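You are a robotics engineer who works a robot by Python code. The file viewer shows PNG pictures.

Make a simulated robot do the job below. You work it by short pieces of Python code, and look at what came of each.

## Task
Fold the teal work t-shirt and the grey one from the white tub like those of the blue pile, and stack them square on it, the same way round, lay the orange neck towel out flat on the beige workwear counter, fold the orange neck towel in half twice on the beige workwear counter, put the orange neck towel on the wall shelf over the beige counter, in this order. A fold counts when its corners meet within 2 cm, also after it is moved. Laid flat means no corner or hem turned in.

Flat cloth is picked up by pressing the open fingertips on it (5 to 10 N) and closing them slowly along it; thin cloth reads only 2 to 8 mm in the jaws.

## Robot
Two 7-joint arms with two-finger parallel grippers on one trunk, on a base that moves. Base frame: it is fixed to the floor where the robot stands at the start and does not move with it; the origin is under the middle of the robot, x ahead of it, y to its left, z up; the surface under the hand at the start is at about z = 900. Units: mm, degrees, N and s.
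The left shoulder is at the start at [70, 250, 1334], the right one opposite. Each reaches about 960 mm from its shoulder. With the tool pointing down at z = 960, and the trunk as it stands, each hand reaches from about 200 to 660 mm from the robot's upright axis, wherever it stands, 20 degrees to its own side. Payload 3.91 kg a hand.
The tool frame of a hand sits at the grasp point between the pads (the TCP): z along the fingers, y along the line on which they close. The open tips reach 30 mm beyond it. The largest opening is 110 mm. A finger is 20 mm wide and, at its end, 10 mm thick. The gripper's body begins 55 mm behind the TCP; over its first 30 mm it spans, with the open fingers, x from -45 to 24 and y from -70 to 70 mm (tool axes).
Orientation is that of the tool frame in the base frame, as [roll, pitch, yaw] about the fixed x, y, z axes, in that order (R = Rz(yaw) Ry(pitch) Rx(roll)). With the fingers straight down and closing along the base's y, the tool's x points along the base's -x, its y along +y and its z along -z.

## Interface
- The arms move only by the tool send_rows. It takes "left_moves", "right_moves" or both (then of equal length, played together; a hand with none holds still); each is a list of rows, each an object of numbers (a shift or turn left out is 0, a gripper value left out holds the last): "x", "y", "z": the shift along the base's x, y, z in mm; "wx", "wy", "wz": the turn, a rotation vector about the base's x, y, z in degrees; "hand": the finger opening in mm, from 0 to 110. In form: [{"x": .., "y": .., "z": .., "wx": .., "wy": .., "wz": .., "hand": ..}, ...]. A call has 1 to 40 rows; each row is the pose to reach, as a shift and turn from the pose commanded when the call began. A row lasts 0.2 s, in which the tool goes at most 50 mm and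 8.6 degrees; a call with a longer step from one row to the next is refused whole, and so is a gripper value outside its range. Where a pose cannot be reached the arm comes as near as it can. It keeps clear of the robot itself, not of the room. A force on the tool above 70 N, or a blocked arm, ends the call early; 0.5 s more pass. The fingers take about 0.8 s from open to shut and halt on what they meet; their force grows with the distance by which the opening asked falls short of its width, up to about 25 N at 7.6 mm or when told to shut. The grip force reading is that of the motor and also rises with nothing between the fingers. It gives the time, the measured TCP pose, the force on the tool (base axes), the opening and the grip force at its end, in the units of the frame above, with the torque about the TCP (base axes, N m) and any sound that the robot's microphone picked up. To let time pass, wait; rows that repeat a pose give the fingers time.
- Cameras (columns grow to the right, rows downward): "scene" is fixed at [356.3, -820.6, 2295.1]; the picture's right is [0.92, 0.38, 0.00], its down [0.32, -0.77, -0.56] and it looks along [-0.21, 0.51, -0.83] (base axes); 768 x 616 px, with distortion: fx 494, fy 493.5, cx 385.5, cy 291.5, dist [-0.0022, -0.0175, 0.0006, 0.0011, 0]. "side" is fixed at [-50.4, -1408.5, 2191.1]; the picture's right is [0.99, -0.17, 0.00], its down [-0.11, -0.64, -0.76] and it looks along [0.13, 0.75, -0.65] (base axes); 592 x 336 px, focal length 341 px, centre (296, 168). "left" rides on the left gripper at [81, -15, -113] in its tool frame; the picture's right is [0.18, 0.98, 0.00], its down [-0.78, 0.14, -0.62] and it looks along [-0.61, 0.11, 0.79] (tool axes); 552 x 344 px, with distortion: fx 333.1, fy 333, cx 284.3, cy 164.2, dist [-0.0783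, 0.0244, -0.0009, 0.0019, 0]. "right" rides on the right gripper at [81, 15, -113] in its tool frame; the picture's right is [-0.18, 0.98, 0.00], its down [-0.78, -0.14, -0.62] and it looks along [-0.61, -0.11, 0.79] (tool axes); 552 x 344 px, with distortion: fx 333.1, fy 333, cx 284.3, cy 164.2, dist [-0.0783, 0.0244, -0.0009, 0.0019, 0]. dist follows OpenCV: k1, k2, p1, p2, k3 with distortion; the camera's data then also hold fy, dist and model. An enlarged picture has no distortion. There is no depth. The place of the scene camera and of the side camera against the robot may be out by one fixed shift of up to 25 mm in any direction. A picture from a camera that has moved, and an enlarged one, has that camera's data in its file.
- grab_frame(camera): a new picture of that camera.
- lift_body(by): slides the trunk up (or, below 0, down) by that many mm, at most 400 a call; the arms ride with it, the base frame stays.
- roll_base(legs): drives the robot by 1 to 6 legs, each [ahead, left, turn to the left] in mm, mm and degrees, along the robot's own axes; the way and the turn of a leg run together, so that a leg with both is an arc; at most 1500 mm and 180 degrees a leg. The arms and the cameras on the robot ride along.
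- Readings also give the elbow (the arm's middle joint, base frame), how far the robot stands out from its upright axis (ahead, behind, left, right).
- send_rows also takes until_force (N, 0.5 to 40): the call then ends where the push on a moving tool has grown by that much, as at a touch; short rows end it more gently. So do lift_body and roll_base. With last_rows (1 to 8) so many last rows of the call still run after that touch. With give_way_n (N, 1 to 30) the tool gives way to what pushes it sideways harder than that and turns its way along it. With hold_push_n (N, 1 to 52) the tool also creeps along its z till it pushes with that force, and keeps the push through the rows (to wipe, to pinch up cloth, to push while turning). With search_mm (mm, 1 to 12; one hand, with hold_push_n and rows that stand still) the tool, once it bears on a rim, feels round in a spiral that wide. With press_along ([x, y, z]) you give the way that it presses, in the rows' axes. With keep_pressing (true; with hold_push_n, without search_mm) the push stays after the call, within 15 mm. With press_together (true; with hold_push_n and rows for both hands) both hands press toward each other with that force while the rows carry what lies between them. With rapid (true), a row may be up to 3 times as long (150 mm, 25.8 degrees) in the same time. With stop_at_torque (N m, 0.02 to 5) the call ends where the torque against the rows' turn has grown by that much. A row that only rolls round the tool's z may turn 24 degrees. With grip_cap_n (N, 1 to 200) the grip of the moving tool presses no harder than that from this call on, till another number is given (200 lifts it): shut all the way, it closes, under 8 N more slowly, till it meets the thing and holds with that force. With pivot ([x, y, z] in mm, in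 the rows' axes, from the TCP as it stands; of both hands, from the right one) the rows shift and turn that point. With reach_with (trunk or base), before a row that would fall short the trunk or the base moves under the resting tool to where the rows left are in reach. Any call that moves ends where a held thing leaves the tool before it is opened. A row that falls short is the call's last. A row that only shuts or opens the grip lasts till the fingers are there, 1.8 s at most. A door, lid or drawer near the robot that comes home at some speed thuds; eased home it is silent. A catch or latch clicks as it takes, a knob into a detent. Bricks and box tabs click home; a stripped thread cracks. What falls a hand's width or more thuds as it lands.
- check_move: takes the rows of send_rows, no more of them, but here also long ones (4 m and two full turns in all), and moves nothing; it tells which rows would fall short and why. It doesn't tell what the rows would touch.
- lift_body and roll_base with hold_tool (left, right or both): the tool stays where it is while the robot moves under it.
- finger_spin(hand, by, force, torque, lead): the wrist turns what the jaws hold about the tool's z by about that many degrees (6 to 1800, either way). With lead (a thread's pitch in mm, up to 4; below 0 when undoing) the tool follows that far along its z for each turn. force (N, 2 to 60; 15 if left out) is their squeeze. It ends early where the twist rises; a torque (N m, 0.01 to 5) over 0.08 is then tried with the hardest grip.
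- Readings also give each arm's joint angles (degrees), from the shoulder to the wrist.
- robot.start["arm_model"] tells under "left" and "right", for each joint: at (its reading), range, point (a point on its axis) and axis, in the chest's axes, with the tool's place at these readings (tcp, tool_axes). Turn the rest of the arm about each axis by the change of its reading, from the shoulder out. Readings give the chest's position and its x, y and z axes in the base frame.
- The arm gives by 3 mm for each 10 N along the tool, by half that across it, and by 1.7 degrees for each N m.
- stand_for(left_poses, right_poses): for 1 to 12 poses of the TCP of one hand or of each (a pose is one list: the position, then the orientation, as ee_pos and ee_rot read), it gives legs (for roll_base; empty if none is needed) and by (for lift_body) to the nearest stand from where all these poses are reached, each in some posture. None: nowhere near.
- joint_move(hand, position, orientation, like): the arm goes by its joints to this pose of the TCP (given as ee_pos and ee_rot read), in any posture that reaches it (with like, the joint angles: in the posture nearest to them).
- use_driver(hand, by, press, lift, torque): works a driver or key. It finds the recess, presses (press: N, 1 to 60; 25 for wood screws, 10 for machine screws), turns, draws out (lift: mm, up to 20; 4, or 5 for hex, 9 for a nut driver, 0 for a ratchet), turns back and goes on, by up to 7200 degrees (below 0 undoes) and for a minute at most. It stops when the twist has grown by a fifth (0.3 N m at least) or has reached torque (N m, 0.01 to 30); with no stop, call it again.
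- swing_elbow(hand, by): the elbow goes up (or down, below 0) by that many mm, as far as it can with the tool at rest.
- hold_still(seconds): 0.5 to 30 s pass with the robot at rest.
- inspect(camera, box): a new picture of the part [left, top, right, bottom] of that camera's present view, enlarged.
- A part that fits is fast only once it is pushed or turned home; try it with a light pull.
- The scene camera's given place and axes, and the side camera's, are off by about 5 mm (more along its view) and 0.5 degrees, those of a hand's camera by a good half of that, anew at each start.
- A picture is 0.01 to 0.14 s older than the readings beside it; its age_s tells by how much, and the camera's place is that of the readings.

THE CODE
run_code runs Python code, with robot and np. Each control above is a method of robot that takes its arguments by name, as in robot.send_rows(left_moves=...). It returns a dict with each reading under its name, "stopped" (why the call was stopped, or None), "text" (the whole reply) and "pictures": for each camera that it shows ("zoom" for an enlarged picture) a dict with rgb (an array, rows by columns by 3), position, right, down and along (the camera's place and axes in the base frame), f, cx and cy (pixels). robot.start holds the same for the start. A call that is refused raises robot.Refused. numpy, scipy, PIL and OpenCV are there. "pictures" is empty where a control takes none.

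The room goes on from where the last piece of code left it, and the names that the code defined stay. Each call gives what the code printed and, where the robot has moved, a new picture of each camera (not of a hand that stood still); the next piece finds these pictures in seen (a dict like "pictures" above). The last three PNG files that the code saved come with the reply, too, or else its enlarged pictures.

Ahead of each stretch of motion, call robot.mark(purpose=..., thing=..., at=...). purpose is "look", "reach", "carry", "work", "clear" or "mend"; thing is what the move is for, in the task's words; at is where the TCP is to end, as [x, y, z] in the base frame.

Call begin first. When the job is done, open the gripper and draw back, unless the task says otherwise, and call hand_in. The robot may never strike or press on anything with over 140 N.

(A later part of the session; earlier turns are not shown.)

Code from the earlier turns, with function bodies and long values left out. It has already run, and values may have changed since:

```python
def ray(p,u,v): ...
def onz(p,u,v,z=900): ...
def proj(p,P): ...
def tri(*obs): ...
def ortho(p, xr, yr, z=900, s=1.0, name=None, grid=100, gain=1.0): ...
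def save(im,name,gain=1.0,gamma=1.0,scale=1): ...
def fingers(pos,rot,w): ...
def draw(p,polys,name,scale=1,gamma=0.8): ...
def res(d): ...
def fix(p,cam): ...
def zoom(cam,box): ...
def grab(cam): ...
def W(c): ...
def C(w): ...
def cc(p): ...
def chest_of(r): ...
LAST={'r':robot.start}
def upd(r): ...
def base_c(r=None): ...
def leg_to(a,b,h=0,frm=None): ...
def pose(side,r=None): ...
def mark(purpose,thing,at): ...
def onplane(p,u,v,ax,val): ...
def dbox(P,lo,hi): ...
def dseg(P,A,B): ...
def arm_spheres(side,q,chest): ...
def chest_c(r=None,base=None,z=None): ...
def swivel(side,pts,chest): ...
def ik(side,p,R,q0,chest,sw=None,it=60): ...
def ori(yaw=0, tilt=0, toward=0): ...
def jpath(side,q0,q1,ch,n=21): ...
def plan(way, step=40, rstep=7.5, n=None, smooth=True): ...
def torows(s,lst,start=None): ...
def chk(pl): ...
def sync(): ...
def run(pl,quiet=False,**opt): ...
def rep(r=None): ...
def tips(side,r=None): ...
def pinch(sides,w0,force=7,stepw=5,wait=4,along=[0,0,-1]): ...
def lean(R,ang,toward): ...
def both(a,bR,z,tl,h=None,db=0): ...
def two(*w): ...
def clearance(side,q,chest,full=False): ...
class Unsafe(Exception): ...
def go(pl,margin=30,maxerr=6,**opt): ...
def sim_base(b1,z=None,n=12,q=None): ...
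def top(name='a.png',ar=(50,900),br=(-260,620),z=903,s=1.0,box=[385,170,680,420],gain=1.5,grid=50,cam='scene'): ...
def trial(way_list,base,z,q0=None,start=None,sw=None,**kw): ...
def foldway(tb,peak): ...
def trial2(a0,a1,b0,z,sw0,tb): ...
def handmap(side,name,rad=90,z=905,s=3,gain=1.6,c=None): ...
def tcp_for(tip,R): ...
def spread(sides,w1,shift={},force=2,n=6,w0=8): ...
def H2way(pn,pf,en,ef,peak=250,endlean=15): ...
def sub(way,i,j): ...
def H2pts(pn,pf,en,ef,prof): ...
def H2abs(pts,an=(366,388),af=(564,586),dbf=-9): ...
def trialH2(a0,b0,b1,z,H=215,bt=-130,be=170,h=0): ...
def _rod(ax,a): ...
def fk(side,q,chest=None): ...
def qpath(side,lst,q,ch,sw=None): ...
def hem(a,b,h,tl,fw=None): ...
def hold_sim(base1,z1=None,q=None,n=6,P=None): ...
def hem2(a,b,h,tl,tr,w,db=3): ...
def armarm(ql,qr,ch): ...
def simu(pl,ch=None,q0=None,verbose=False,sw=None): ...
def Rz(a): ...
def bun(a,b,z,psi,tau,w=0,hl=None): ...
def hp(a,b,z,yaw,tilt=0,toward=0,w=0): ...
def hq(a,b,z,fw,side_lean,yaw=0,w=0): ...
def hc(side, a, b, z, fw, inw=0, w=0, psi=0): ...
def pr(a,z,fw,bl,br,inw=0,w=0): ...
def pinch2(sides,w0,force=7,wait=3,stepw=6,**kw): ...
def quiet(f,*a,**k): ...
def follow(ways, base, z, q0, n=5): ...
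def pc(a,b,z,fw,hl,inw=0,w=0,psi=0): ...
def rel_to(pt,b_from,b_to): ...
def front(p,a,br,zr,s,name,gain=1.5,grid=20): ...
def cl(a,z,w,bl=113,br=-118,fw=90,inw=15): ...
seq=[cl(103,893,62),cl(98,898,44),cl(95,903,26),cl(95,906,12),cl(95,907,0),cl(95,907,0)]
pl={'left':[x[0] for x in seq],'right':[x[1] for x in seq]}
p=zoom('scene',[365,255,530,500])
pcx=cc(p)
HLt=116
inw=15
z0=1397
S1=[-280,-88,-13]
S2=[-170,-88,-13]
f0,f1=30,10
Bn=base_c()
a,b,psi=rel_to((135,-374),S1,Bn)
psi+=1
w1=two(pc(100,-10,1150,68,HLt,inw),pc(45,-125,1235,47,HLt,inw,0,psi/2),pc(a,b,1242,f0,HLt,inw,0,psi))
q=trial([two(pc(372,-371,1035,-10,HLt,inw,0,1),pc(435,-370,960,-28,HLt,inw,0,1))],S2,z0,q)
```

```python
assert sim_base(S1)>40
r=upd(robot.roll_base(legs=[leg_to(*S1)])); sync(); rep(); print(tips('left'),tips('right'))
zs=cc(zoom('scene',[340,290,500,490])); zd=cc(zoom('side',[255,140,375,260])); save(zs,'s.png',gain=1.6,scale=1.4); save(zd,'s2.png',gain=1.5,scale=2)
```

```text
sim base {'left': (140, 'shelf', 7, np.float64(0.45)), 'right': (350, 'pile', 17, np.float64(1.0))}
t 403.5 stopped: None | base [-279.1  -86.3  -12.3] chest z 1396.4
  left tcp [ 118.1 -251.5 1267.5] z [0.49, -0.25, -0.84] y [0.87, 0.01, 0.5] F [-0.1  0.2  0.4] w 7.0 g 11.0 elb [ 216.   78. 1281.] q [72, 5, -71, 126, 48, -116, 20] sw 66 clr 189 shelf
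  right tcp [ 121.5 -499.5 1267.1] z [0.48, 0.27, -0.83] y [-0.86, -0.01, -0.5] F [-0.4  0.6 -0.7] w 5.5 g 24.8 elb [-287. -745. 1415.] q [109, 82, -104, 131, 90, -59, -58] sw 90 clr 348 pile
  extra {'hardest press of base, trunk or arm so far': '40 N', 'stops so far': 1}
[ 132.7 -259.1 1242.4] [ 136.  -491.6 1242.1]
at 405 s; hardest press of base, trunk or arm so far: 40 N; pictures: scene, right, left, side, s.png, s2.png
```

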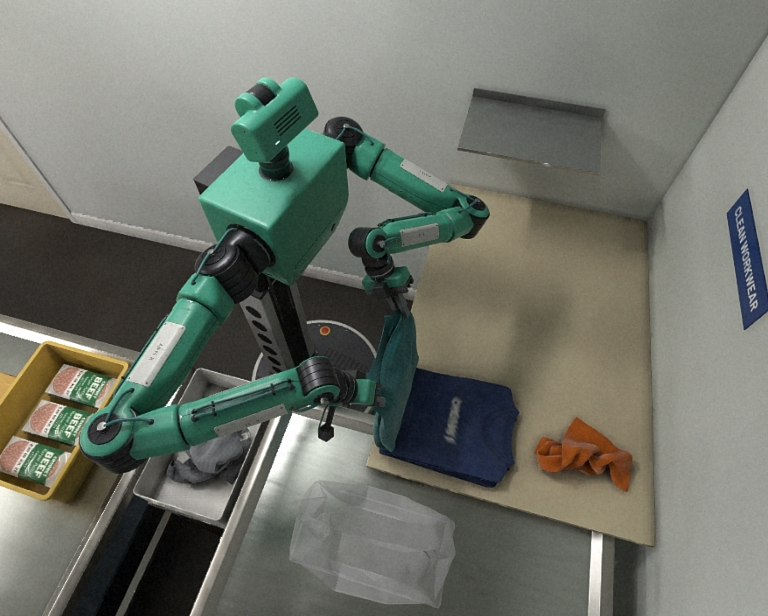

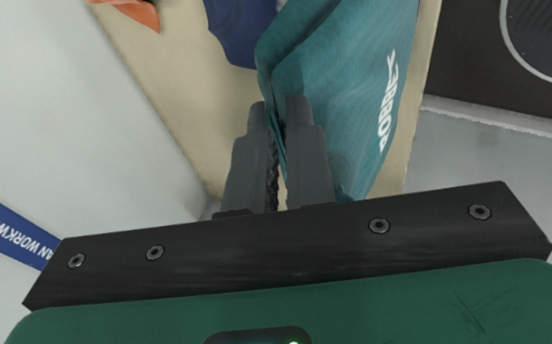

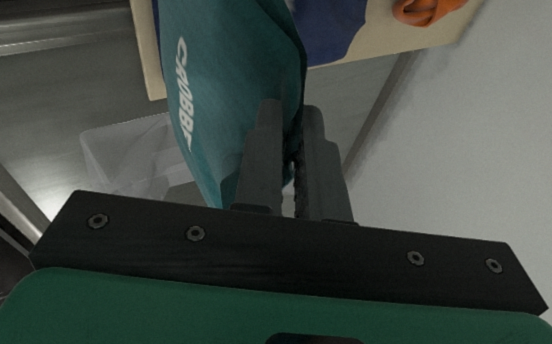

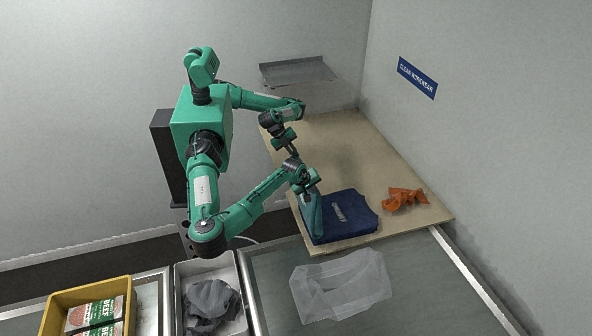

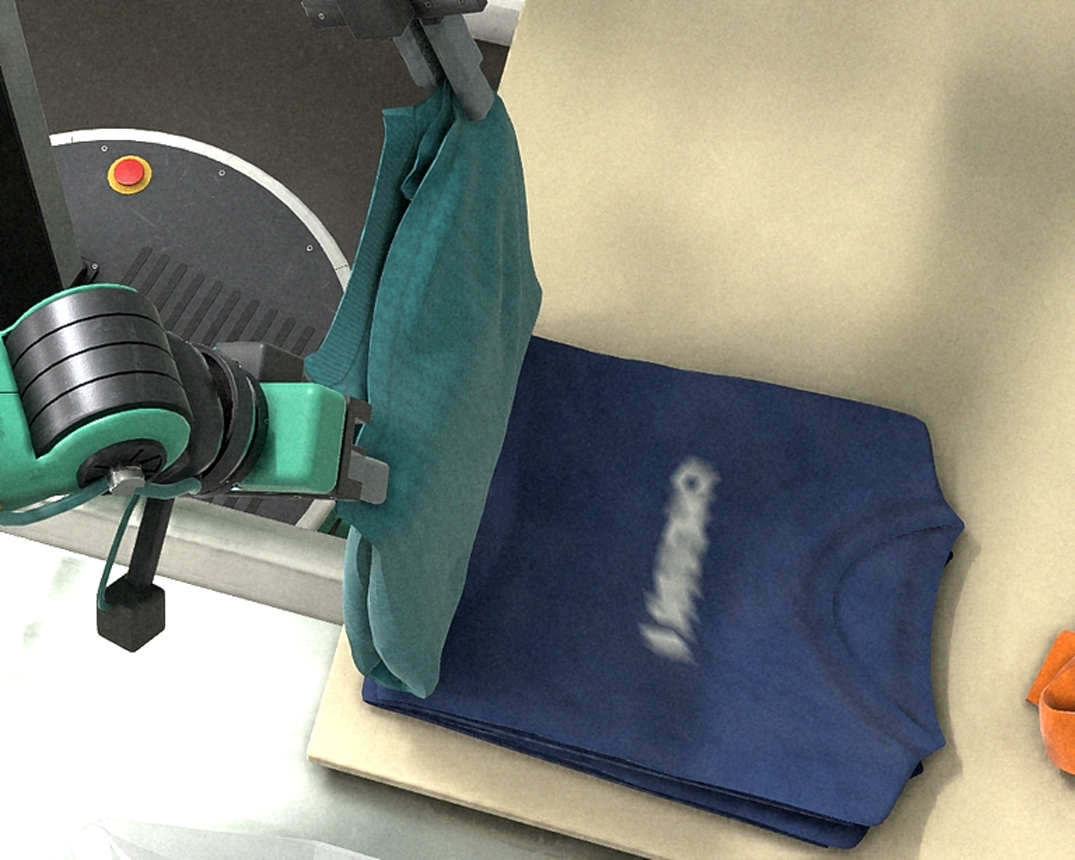

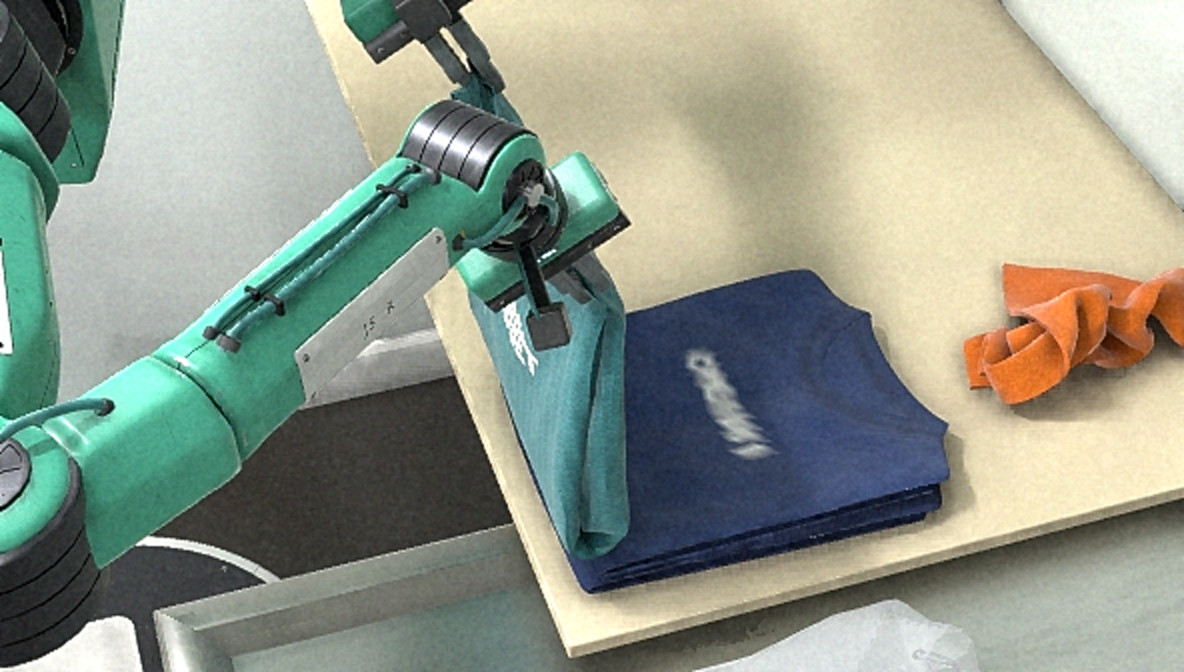

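```python
wa=two(pc(119,-375,1228,28,HLt,inw,0,1),pc(140,-375,1182,21,HLt,inw,0,1),pc(198,-374,1112,10,HLt,inw,0,1))
r=go(plan(wa,step=25,rstep=6))
save(zoom('side',[255,140,375,260]),'s1.png',gain=1.5,scale=2)
b=base_c(); r=upd(robot.roll_base(legs=[leg_to(b[0]+108,b[1]+1,b[2])])); sync(); rep(); print(tips('left'),tips('right'))
save(zoom('side',[275,140,395,260]),'s2.png',gain=1.5,scale=2)
wb=two(pc(365,-372,1045,-8,HLt,inw,0,1),pc(425,-371,975,-27,HLt,inw,0,1))
r=go(plan(wb,step=25,rstep=6))
zs=cc(zoom('scene',[370,340,540,500])); save(zs,'s.png',gain=1.6,scale=1.4)
```

```text
sim left 7 rows; clear (124, 'shelf', 7, 6) err 0 q [61, 15, -71, 110, 54, -95, 6] elb [ 197.  151. 1215.] sw 62
 sim right 7 rows; clear (233, 'pile', 17, 6) err 0 q [98, 62, -111, 109, 97, -59, -62] elb [-145. -729. 1415.] sw 102
t 407.5 stopped: None | base [-279.1  -86.3  -12.3] chest z 1397.3
  left tcp [ 191.8 -248.7 1139.9] z [0.17, -0.25, -0.95] y [0.98, 0.02, 0.17] F [ 0.1 -0.1  0. ] w 7.0 g 10.9 elb [ 214.  162. 1259.] q [68, 17, -79, 111, 59, -88, 11] sw 71 clr 108 shelf
  right tcp [ 195.8 -495.8 1140.7] z [0.17, 0.26, -0.95] y [-0.98, -0.02, -0.18] F [-0.2  0.  -0.3] w 5.5 g 25.0 elb [-149. -727. 1413.] q [96, 63, -109, 109, 96, -60, -62] sw 101 clr 235 pile
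  extra {'hardest press of base, trunk or arm so far': '40 N', 'stops so far': 1}
t 410.8 stopped: None | base [-179.2  -85.6  -12.3] chest z 1397.2
  left tcp [ 297.4 -247.7 1140.2] z [0.17, -0.25, -0.95] y [0.98, 0.02, 0.17] F [-0.3  0.   0. ] w 7.0 g 10.8 elb [ 321.  163. 1259.] q [68, 17, -79, 111, 59, -88, 11] sw 71 clr 107 shelf
  right tcp [ 301.2 -494.5 1140.5] z [0.17, 0.26, -0.95] y [-0.98, -0.02, -0.18] F [-0.1  0.1 -0.6] w 5.5 g 24.8 elb [ -44. -726. 1413.] q [96, 62, -109, 109, 96, -60, -61] sw 101 clr 234 pile
  extra {'hardest press of base, trunk or arm so far': '40 N', 'stops so far': 1}
[ 302.6 -255.2 1111.6] [ 306.2 -486.6 1112. ]
 sim left 8 rows; clear (76, 'pile', 17, 7) err 0 q [62, 8, -72, 54, 90, -86, -32] elb [ 299.   98. 1213.] sw 65
 sim right 8 rows; clear (76, 'pile', 18, 7) err 0 q [77, 17, -111, 32, 120, -94, -89] elb [ 182. -527. 1305.] sw 111
t 414.3 stopped: None | base [-179.3  -85.6  -12.3] chest z 1398.7
  left tcp [ 436.2 -247.4 1000.9] z [-0.43, -0.26, -0.86] y [0.89, 0.02, -0.45] F [-0.4  0.2  0.5] w 7.0 g 10.6 elb [ 296.  103. 1211.] q [61, 8, -71, 56, 88, -86, -31] sw 64 clr 78 pile
  right tcp [ 440.1 -495.4 1000.3] z [-0.44, 0.25, -0.86] y [-0.89, -0.02, 0.45] F [-0.4  0.6 -0.4] w 5.5 g 24.8 elb [ 175. -536. 1308.] q [77, 19, -109, 35, 118, -93, -88] sw 109 clr 79 pile
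  extra {'hardest press of base, trunk or arm so far': '40 N', 'stops so far': 1}
at 415 s; hardest press of base, trunk or arm so far: 40 N; pictures: scene, right, left, side, s1.png, s2.png, s.png
```

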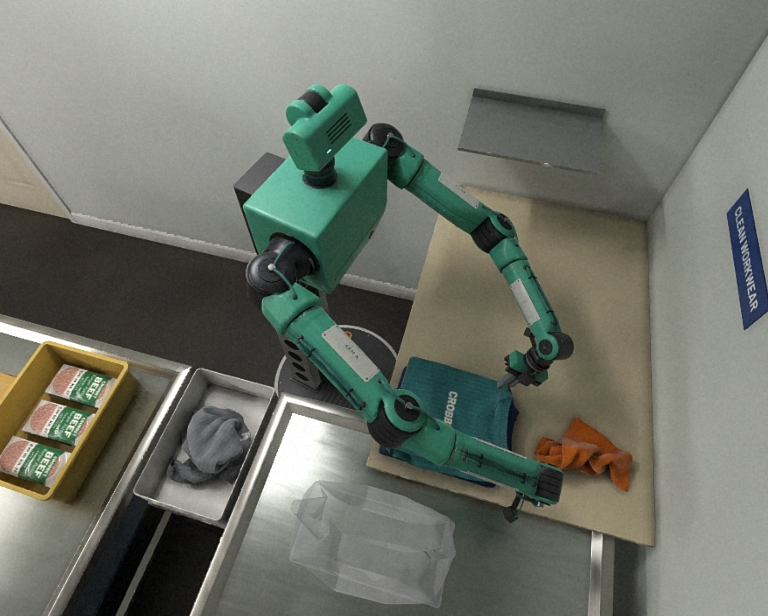

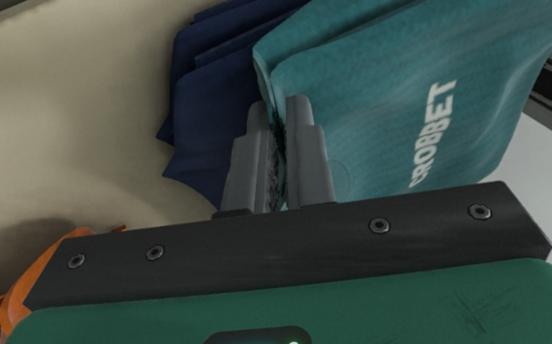

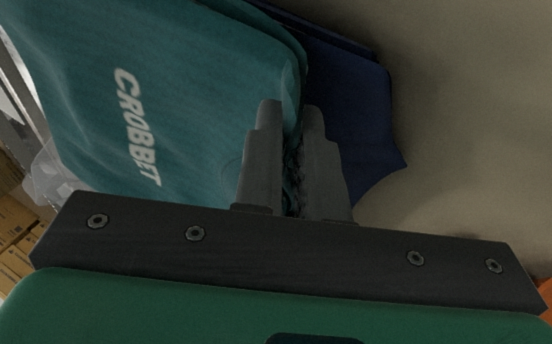

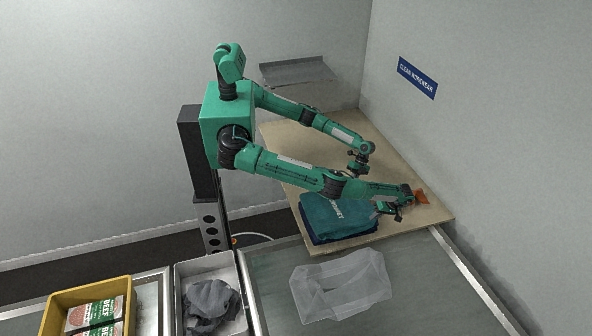

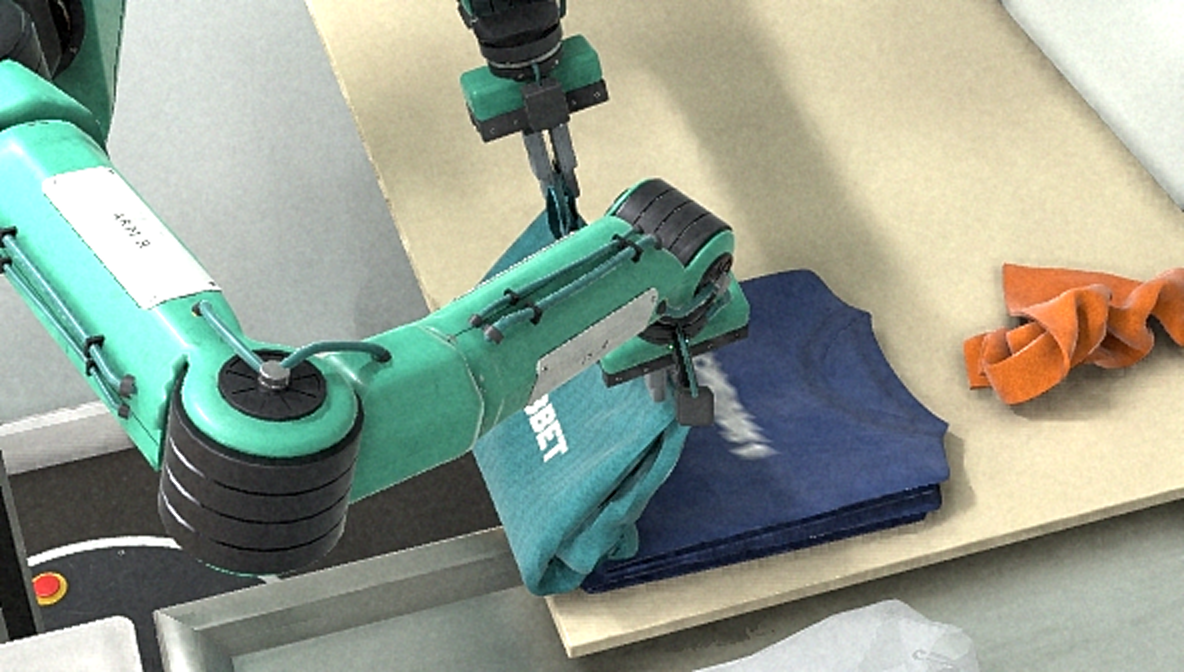

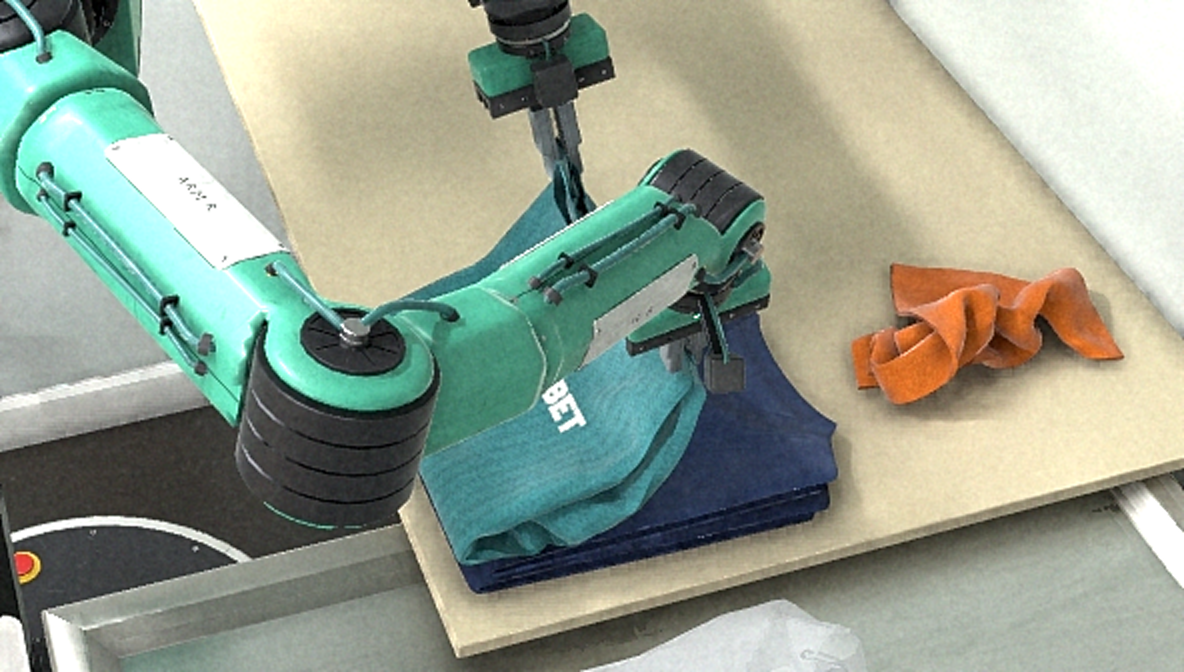

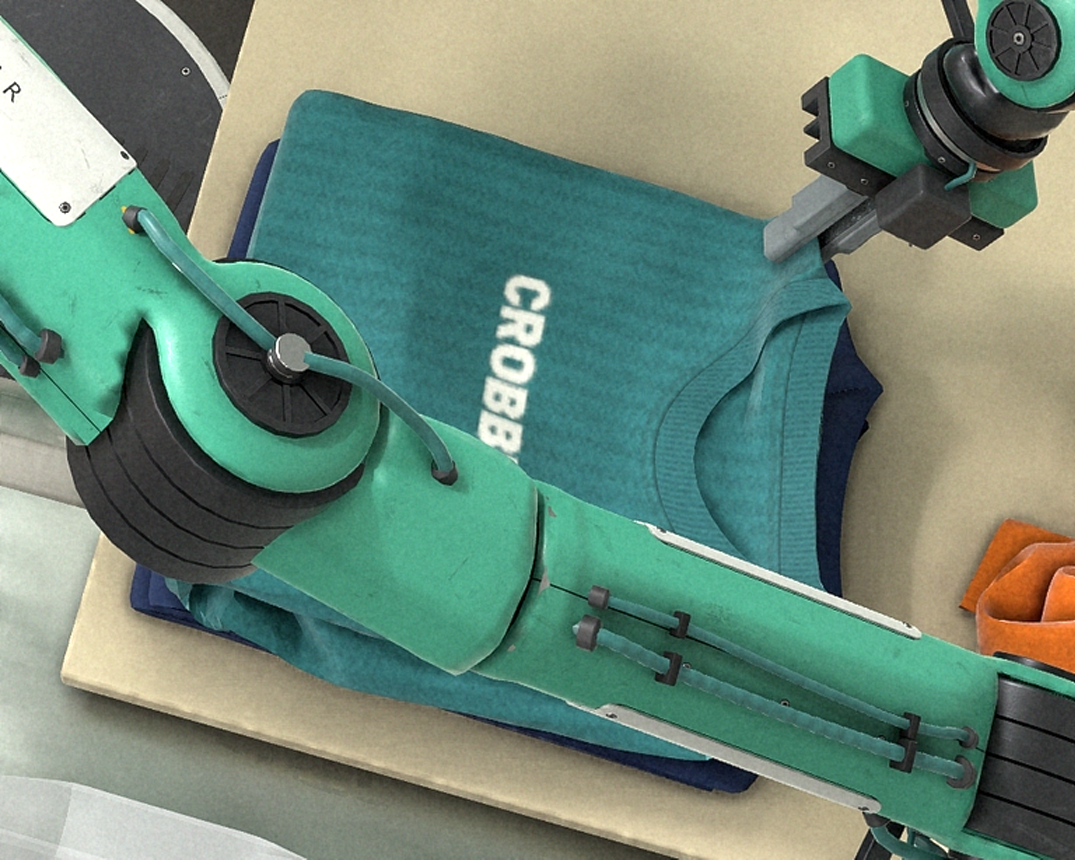

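```python
ortho(zs,(90,560),(-580,-180),955,2,'b.png',gain=1.6,grid=50)
zd=cc(zoom('side',[290,175,400,255])); save(zd,'s2.png',gain=1.6,scale=2)
save(grab('right'),'r.png',gain=1.6,scale=1.6); print(tips('left'),tips('right'))
```

```text
[ 423.3 -255.3  975. ] [ 426.9 -487.9  974.4]
at 417 s; hardest press of base, trunk or arm so far: 40 N; pictures: b.png, s2.png, r.png
```

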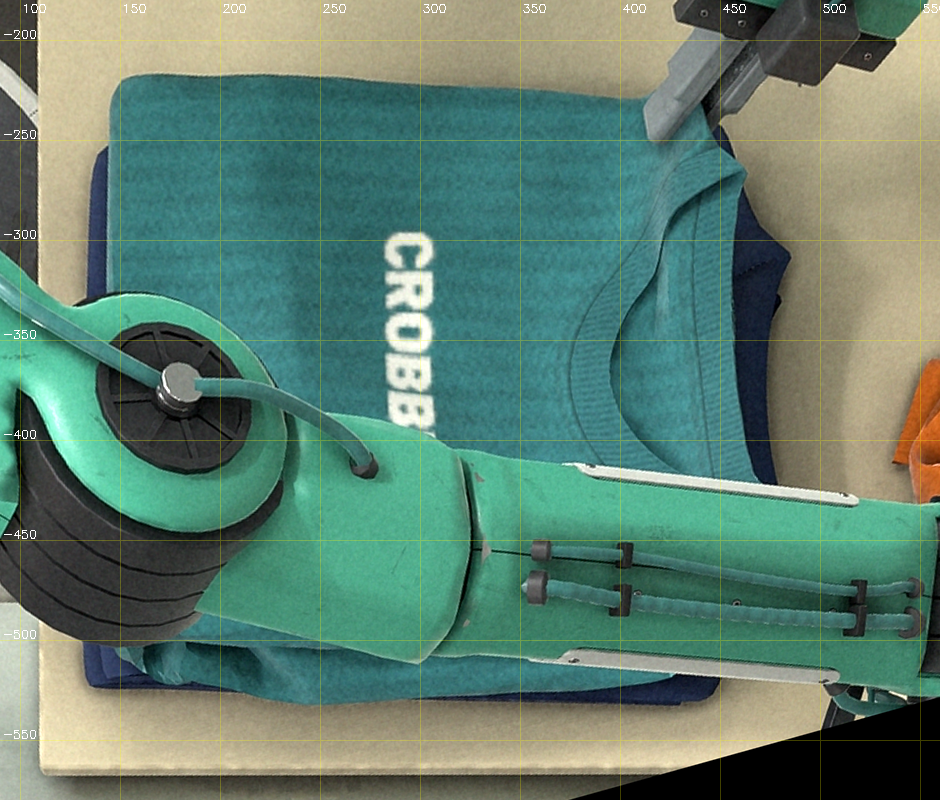

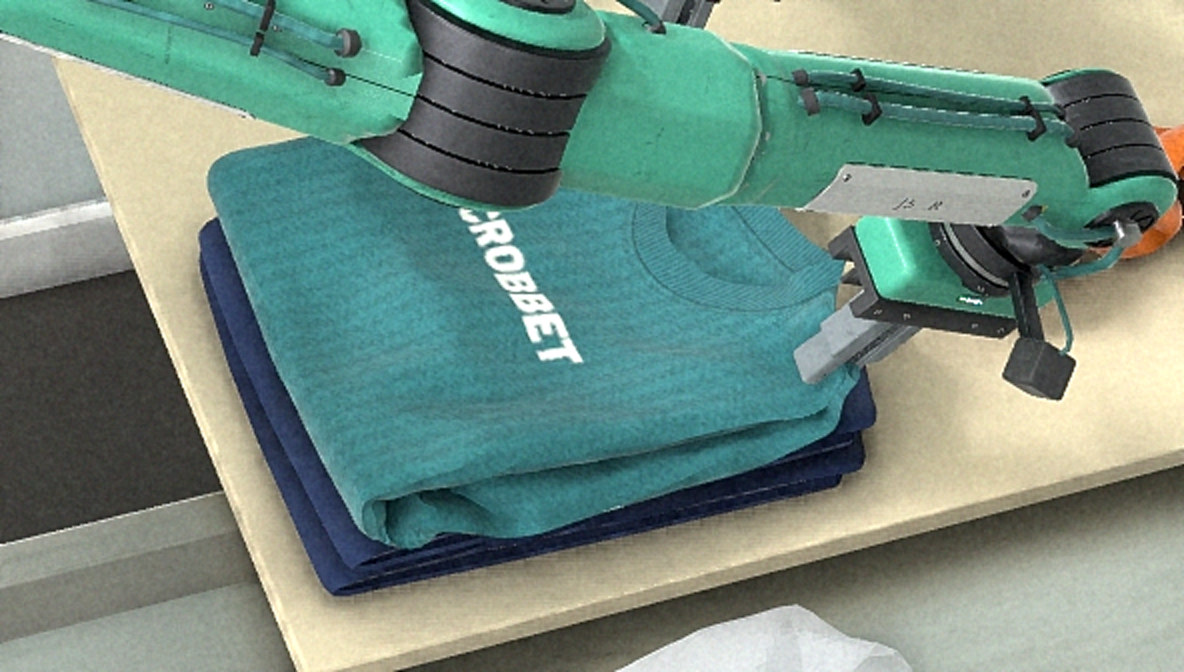

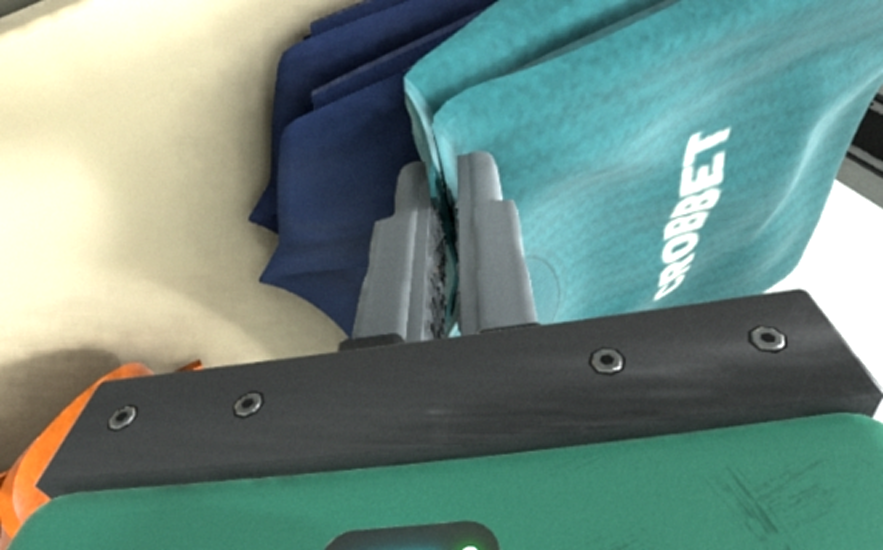

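```python
r=go(plan(two(pc(431,-371,956,-30,HLt,inw,0,1)),step=12,rstep=4),maxerr=8,quiet=True)
mark('clear','teal work t-shirt',[480,-225,1050])
pl=plan(two(pc(431,-371,956,-30,HLt,inw,22,1)))
for s in pl: pl[s]*=2
go(pl,quiet=True,maxerr=8)
w=two(pc(455,-371,985,-28,HLt+12,inw,22,1),pc(472,-371,1030,-18,HLt+22,inw,22,1))
r=go(plan(w,step=20),maxerr=8)
zd=cc(zoom('side',[290,175,400,255])); save(zd,'s2.png',gain=1.6,scale=2)
```

```text
sim left 2 rows; clear (54, 'pile', 17, 1) err 0 q [61, 4, -70, 46, 90, -88, -37] elb [ 294.   77. 1209.] sw 63
 sim right 2 rows; clear (55, 'pile', 18, 1) err 2 q [72, 6, -110, 8, 118, -101, -99] elb [ 201. -453. 1267.] sw 110
 sim left 2 rows; clear (54, 'pile', 17, 1) err 0 q [61, 4, -70, 46, 90, -88, -37] elb [ 293.   77. 1208.] sw 63
 sim right 2 rows; clear (55, 'pile', 18, 0) err 3 q [72, 7, -109, 9, 117, -101, -99] elb [ 200. -456. 1268.] sw 110
 sim left 5 rows; clear (69, 'pile', 17, 0) err 0 q [66, 12, -70, 60, 86, -87, -31] elb [ 317.  125. 1241.] sw 66
 sim right 5 rows; clear (72, 'pile', 18, 0) err 13 q [82, 18, -109, 30, 119, -91, -92] elb [ 187. -535. 1337.] sw 109
Traceback (most recent call last):
  File "code153", line 7, in <module>
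    r=go(plan(w,step=20),maxerr=8)
  File "code24", line 25, in go
    if o['clear']<margin or o['err']>maxerr: raise Unsafe('not run: clearance %s, ik error %s'%(o['clear'],o['err']))
                                             ^^^^^^^^^^^^^^^^^^^^^^^^^^^^^^^^^^^^^^^^^^^^^^^^^^^^^^^^^^^^^^^^^^^^^^^^
Unsafe: not run: clearance 69, ik error 13.242899966323016
at 420 s; hardest press of base, trunk or arm so far: 40 N; pictures: scene, right, left, side
```

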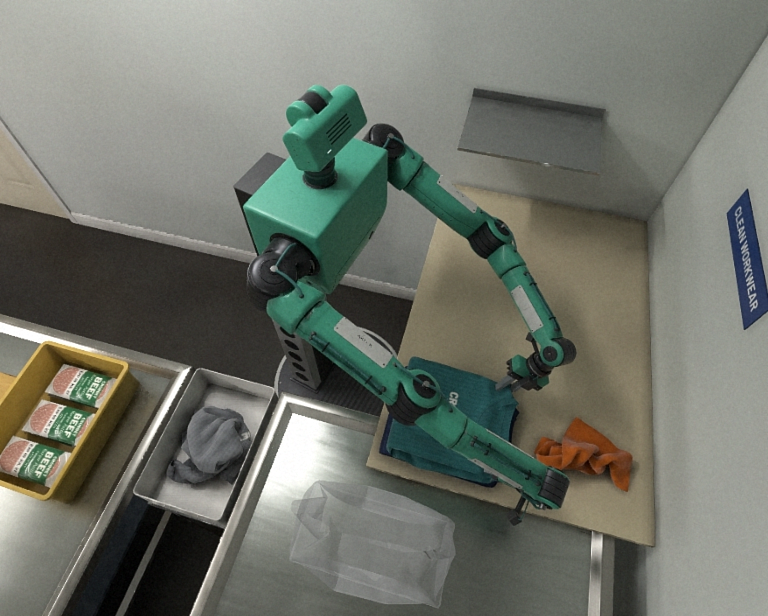

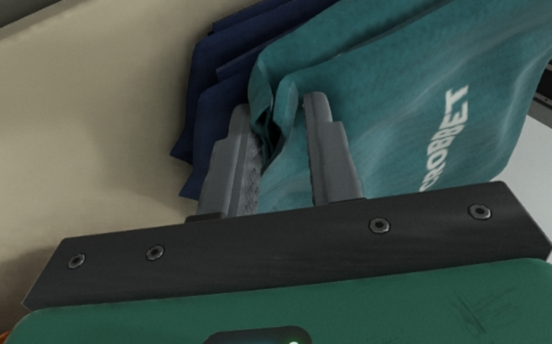

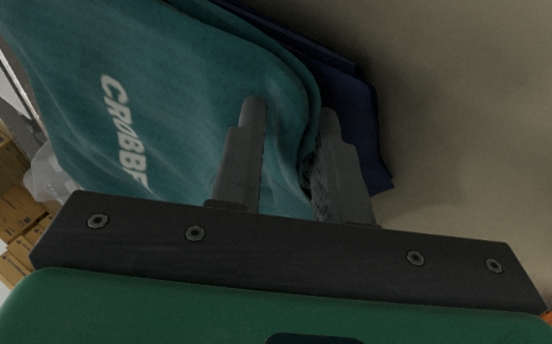

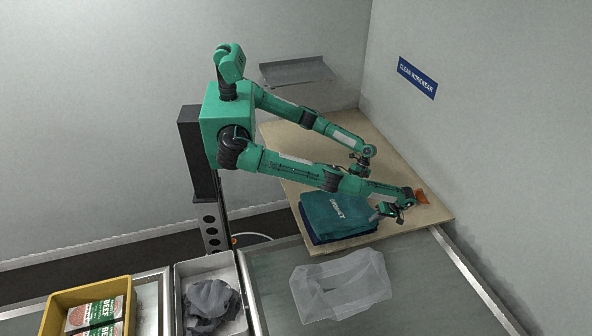

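```python
w=two(pc(452,-371,972,-19,HLt+14,12,22,1),pc(466,-371,1000,-8,HLt+28,8,22,1),pc(455,-371,1055,4,HLt+34,4,22,1))
r=go(plan(w,step=20),maxerr=8)
zd=cc(zoom('side',[290,175,400,255])); save(zd,'s2.png',gain=1.6,scale=2)
```

```text
sim left 7 rows; clear (72, 'pile', 17, 0) err 0 q [71, 16, -80, 81, 68, -87, -13] elb [ 328.  148. 1271.] sw 75
 sim right 7 rows; clear (72, 'pile', 18, 0) err 0 q [93, 37, -115, 72, 102, -64, -72] elb [ 111. -639. 1404.] sw 110
t 424.7 stopped: None | base [-179.4  -85.6  -12.3] chest z 1397.9
  left tcp [ 449.9 -219.1 1084.6] z [0.07, -0.07, -0.99] y [1.0, 0.01, 0.07] F [0.1 0.3 0.9] w 21.5 g 0.2 elb [ 325.  152. 1273.] q [71, 16, -80, 82, 68, -87, -13] sw 75 clr 117 shelf
  right tcp [ 450.4 -522.9 1086.7] z [0.07, 0.08, -0.99] y [-1.0, -0.02, -0.07] F [-0.4  0.3 -0.5] w 21.5 g 0.1 elb [ 101. -644. 1407.] q [93, 38, -114, 75, 101, -64, -71] sw 110 clr 186 pile
  extra {'hardest press of base, trunk or arm so far': '40 N', 'stops so far': 1}
at 425 s; hardest press of base, trunk or arm so far: 40 N; pictures: scene, right, left, side, s2.png
```

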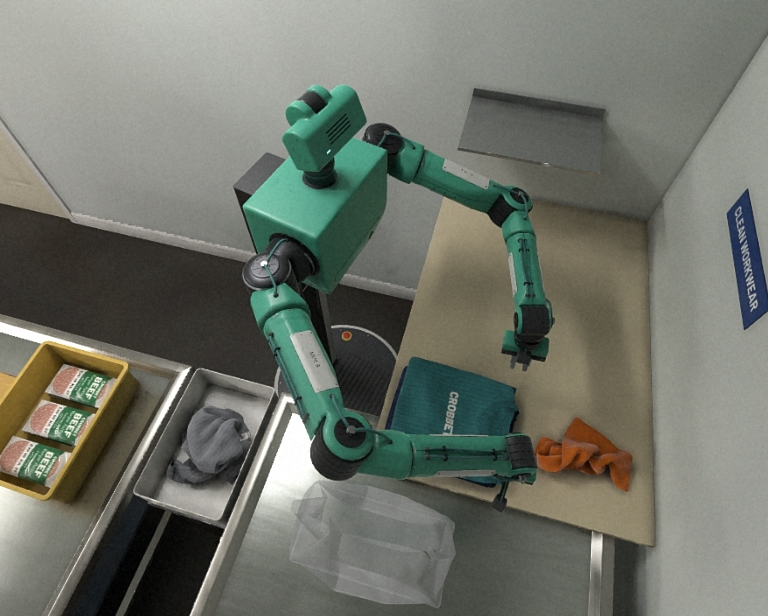

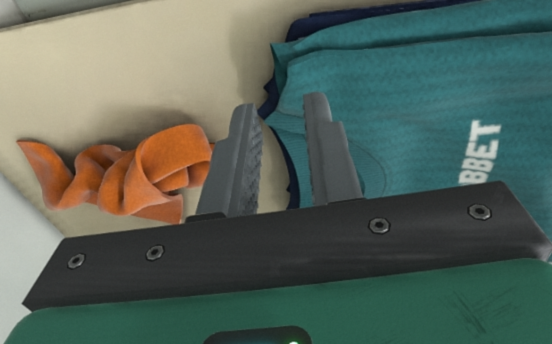

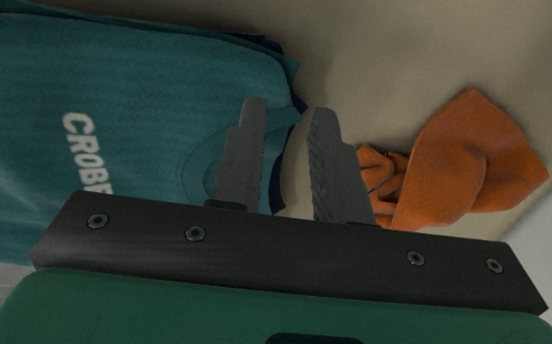

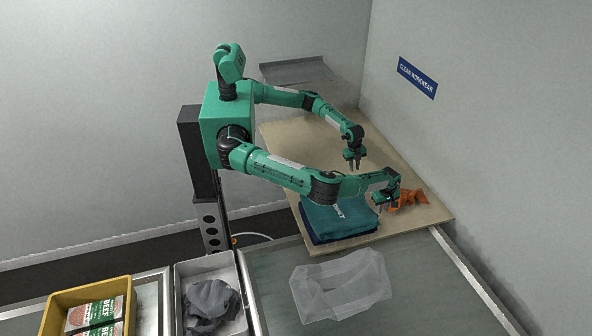

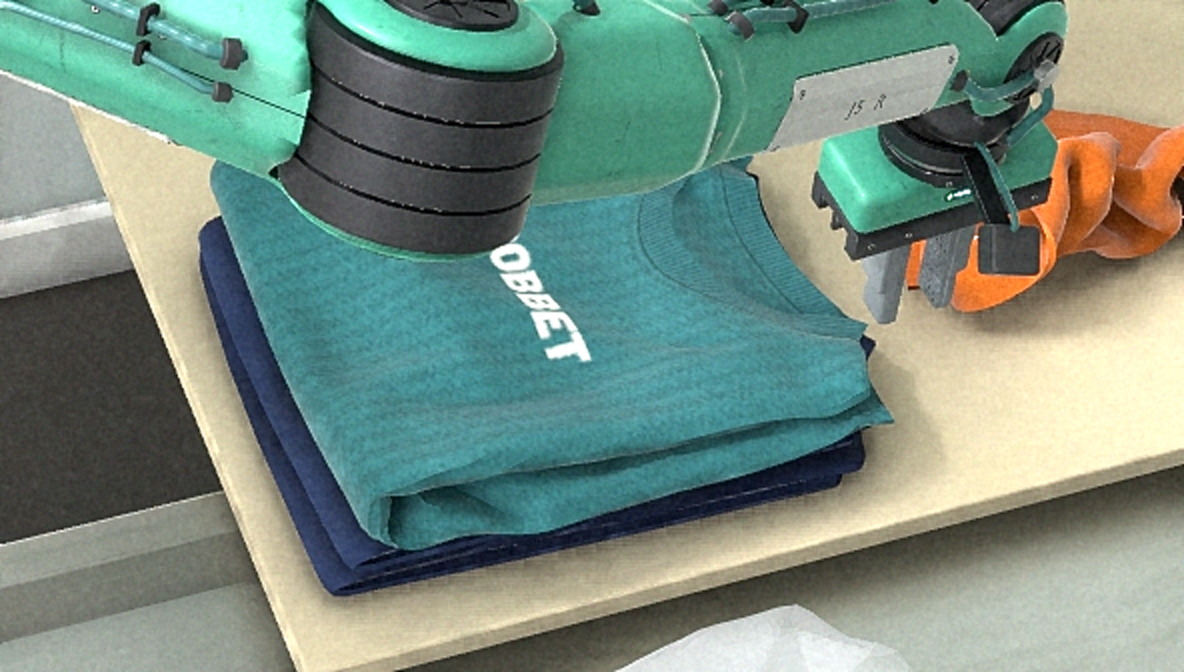

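```python
gs=cc(zoom('scene',[155,395,270,495])); save(gs,'s.png',gain=2.0,gamma=0.9,scale=1.5)
gd=cc(zoom('side',[170,268,250,336])); save(gd,'s2.png',gain=2.0,gamma=0.9,scale=2.2)
print(gs['rgb'].shape,gd['rgb'].shape)
```

```text
(614, 768, 3) (336, 592, 3)
at 425 s; hardest press of base, trunk or arm so far: 40 N; pictures: s.png, s2.png
```

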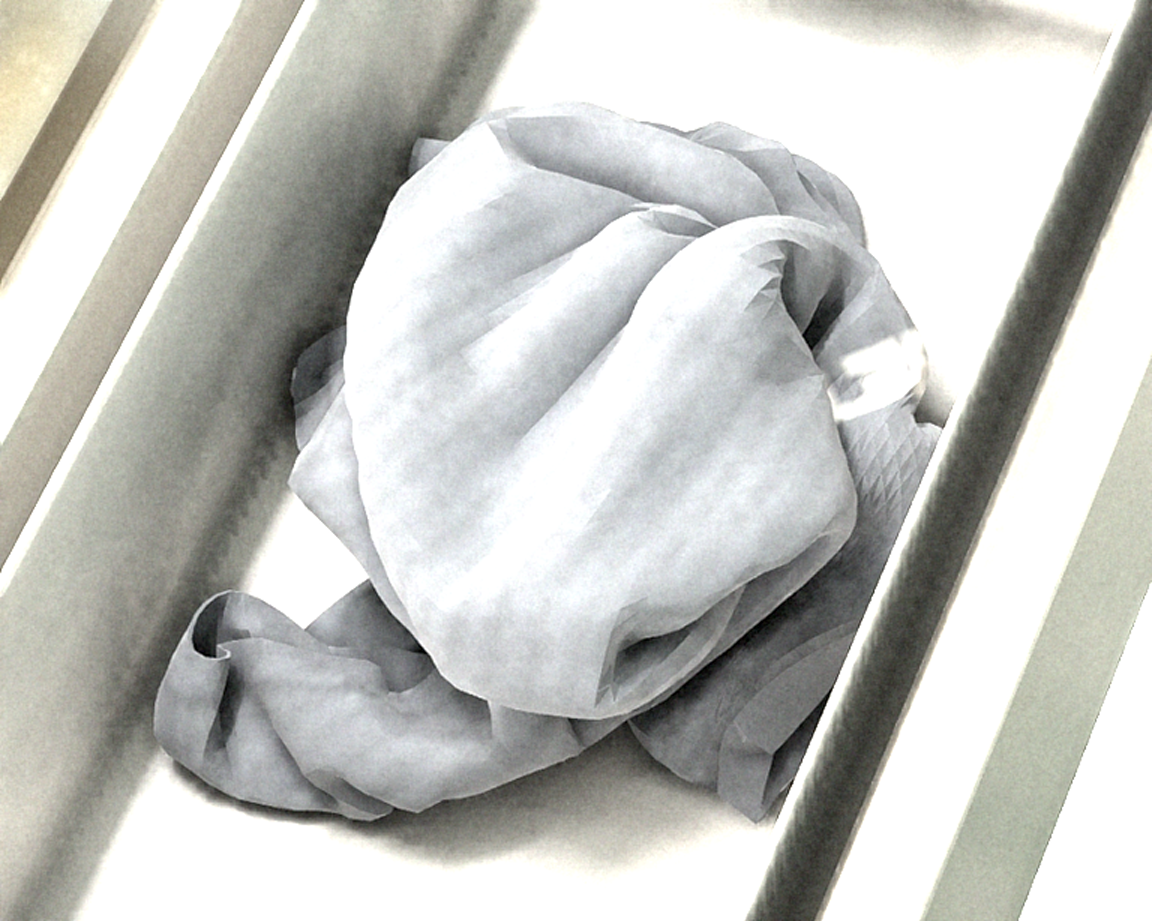

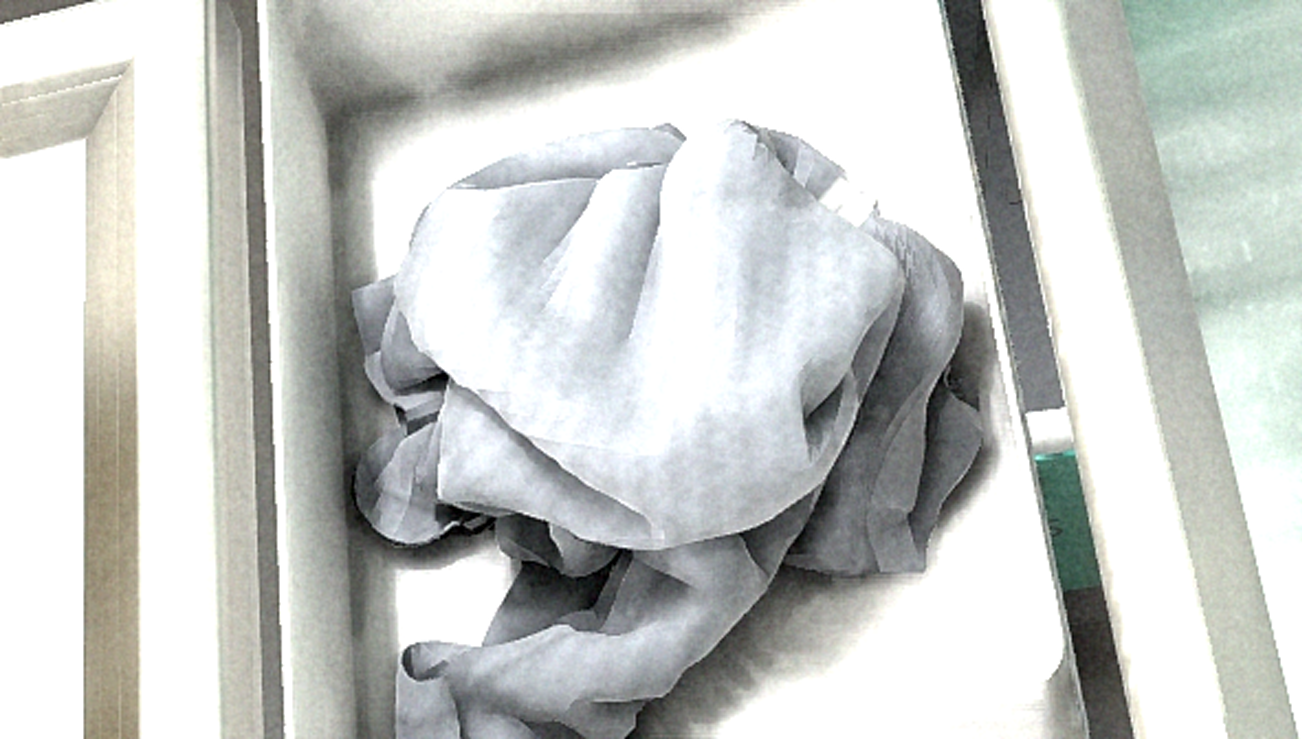

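```python
def T2(s,d): 
    p,e=tri((gs,s[0]/1.5,s[1]/1.5),(gd,d[0]/2.2,d[1]/2.2)); return p.round(),np.round(e,1)
print('neck tip',T2((757,820),(922,571)))
print('band outer corner',T2((718,792),(880,573)))
print('band kink',T2((772,754),(908,513)))
print('band kink out',T2((733,722),(870,505)))
print('sleeve loop',T2((228,655),(440,668)))
print('left corner',T2((290,482),(438,498)))
print('arch',T2((775,245),(745,122)))
print('print',T2((880,385),(850,200)))
print('top crease',T2((640,210),(612,170)))
print('corner2',T2((415,142),(352,290)))
g2=cc(zoom('scene',[120,355,300,535])); ortho(g2,(-560,-160),(-830,-360),872,2,'a.png',gain=1.2,grid=50)
g3=cc(zoom('scene',[215,445,260,490])); save(g3,'s.png',gain=2.4,scale=1.3)
```

```text
neck tip (array([-277., -681.,  764.]), array([2.9, 2.9]))
band outer corner (array([-293., -676.,  763.]), array([3.1, 3.1]))
band kink (array([-278., -662.,  774.]), array([2.4, 2.4]))
band kink out (array([-292., -657.,  780.]), array([2.9, 2.9]))
sleeve loop (array([-454., -683.,  797.]), array([1.5, 1.5]))
left corner (array([-446., -633.,  829.]), array([2.2, 2.2]))
arch (array([-313., -529.,  866.]), array([3.4, 3.4]))
print (array([-278., -551.,  824.]), array([1.4, 1.4]))
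top crease (array([-367., -526.,  851.]), array([2.8, 2.8]))
corner2 (array([-481., -509.,  787.]), array([2.5, 2.5]))
at 425 s; hardest press of base, trunk or arm so far: 40 N; pictures: a.png, s.png
```

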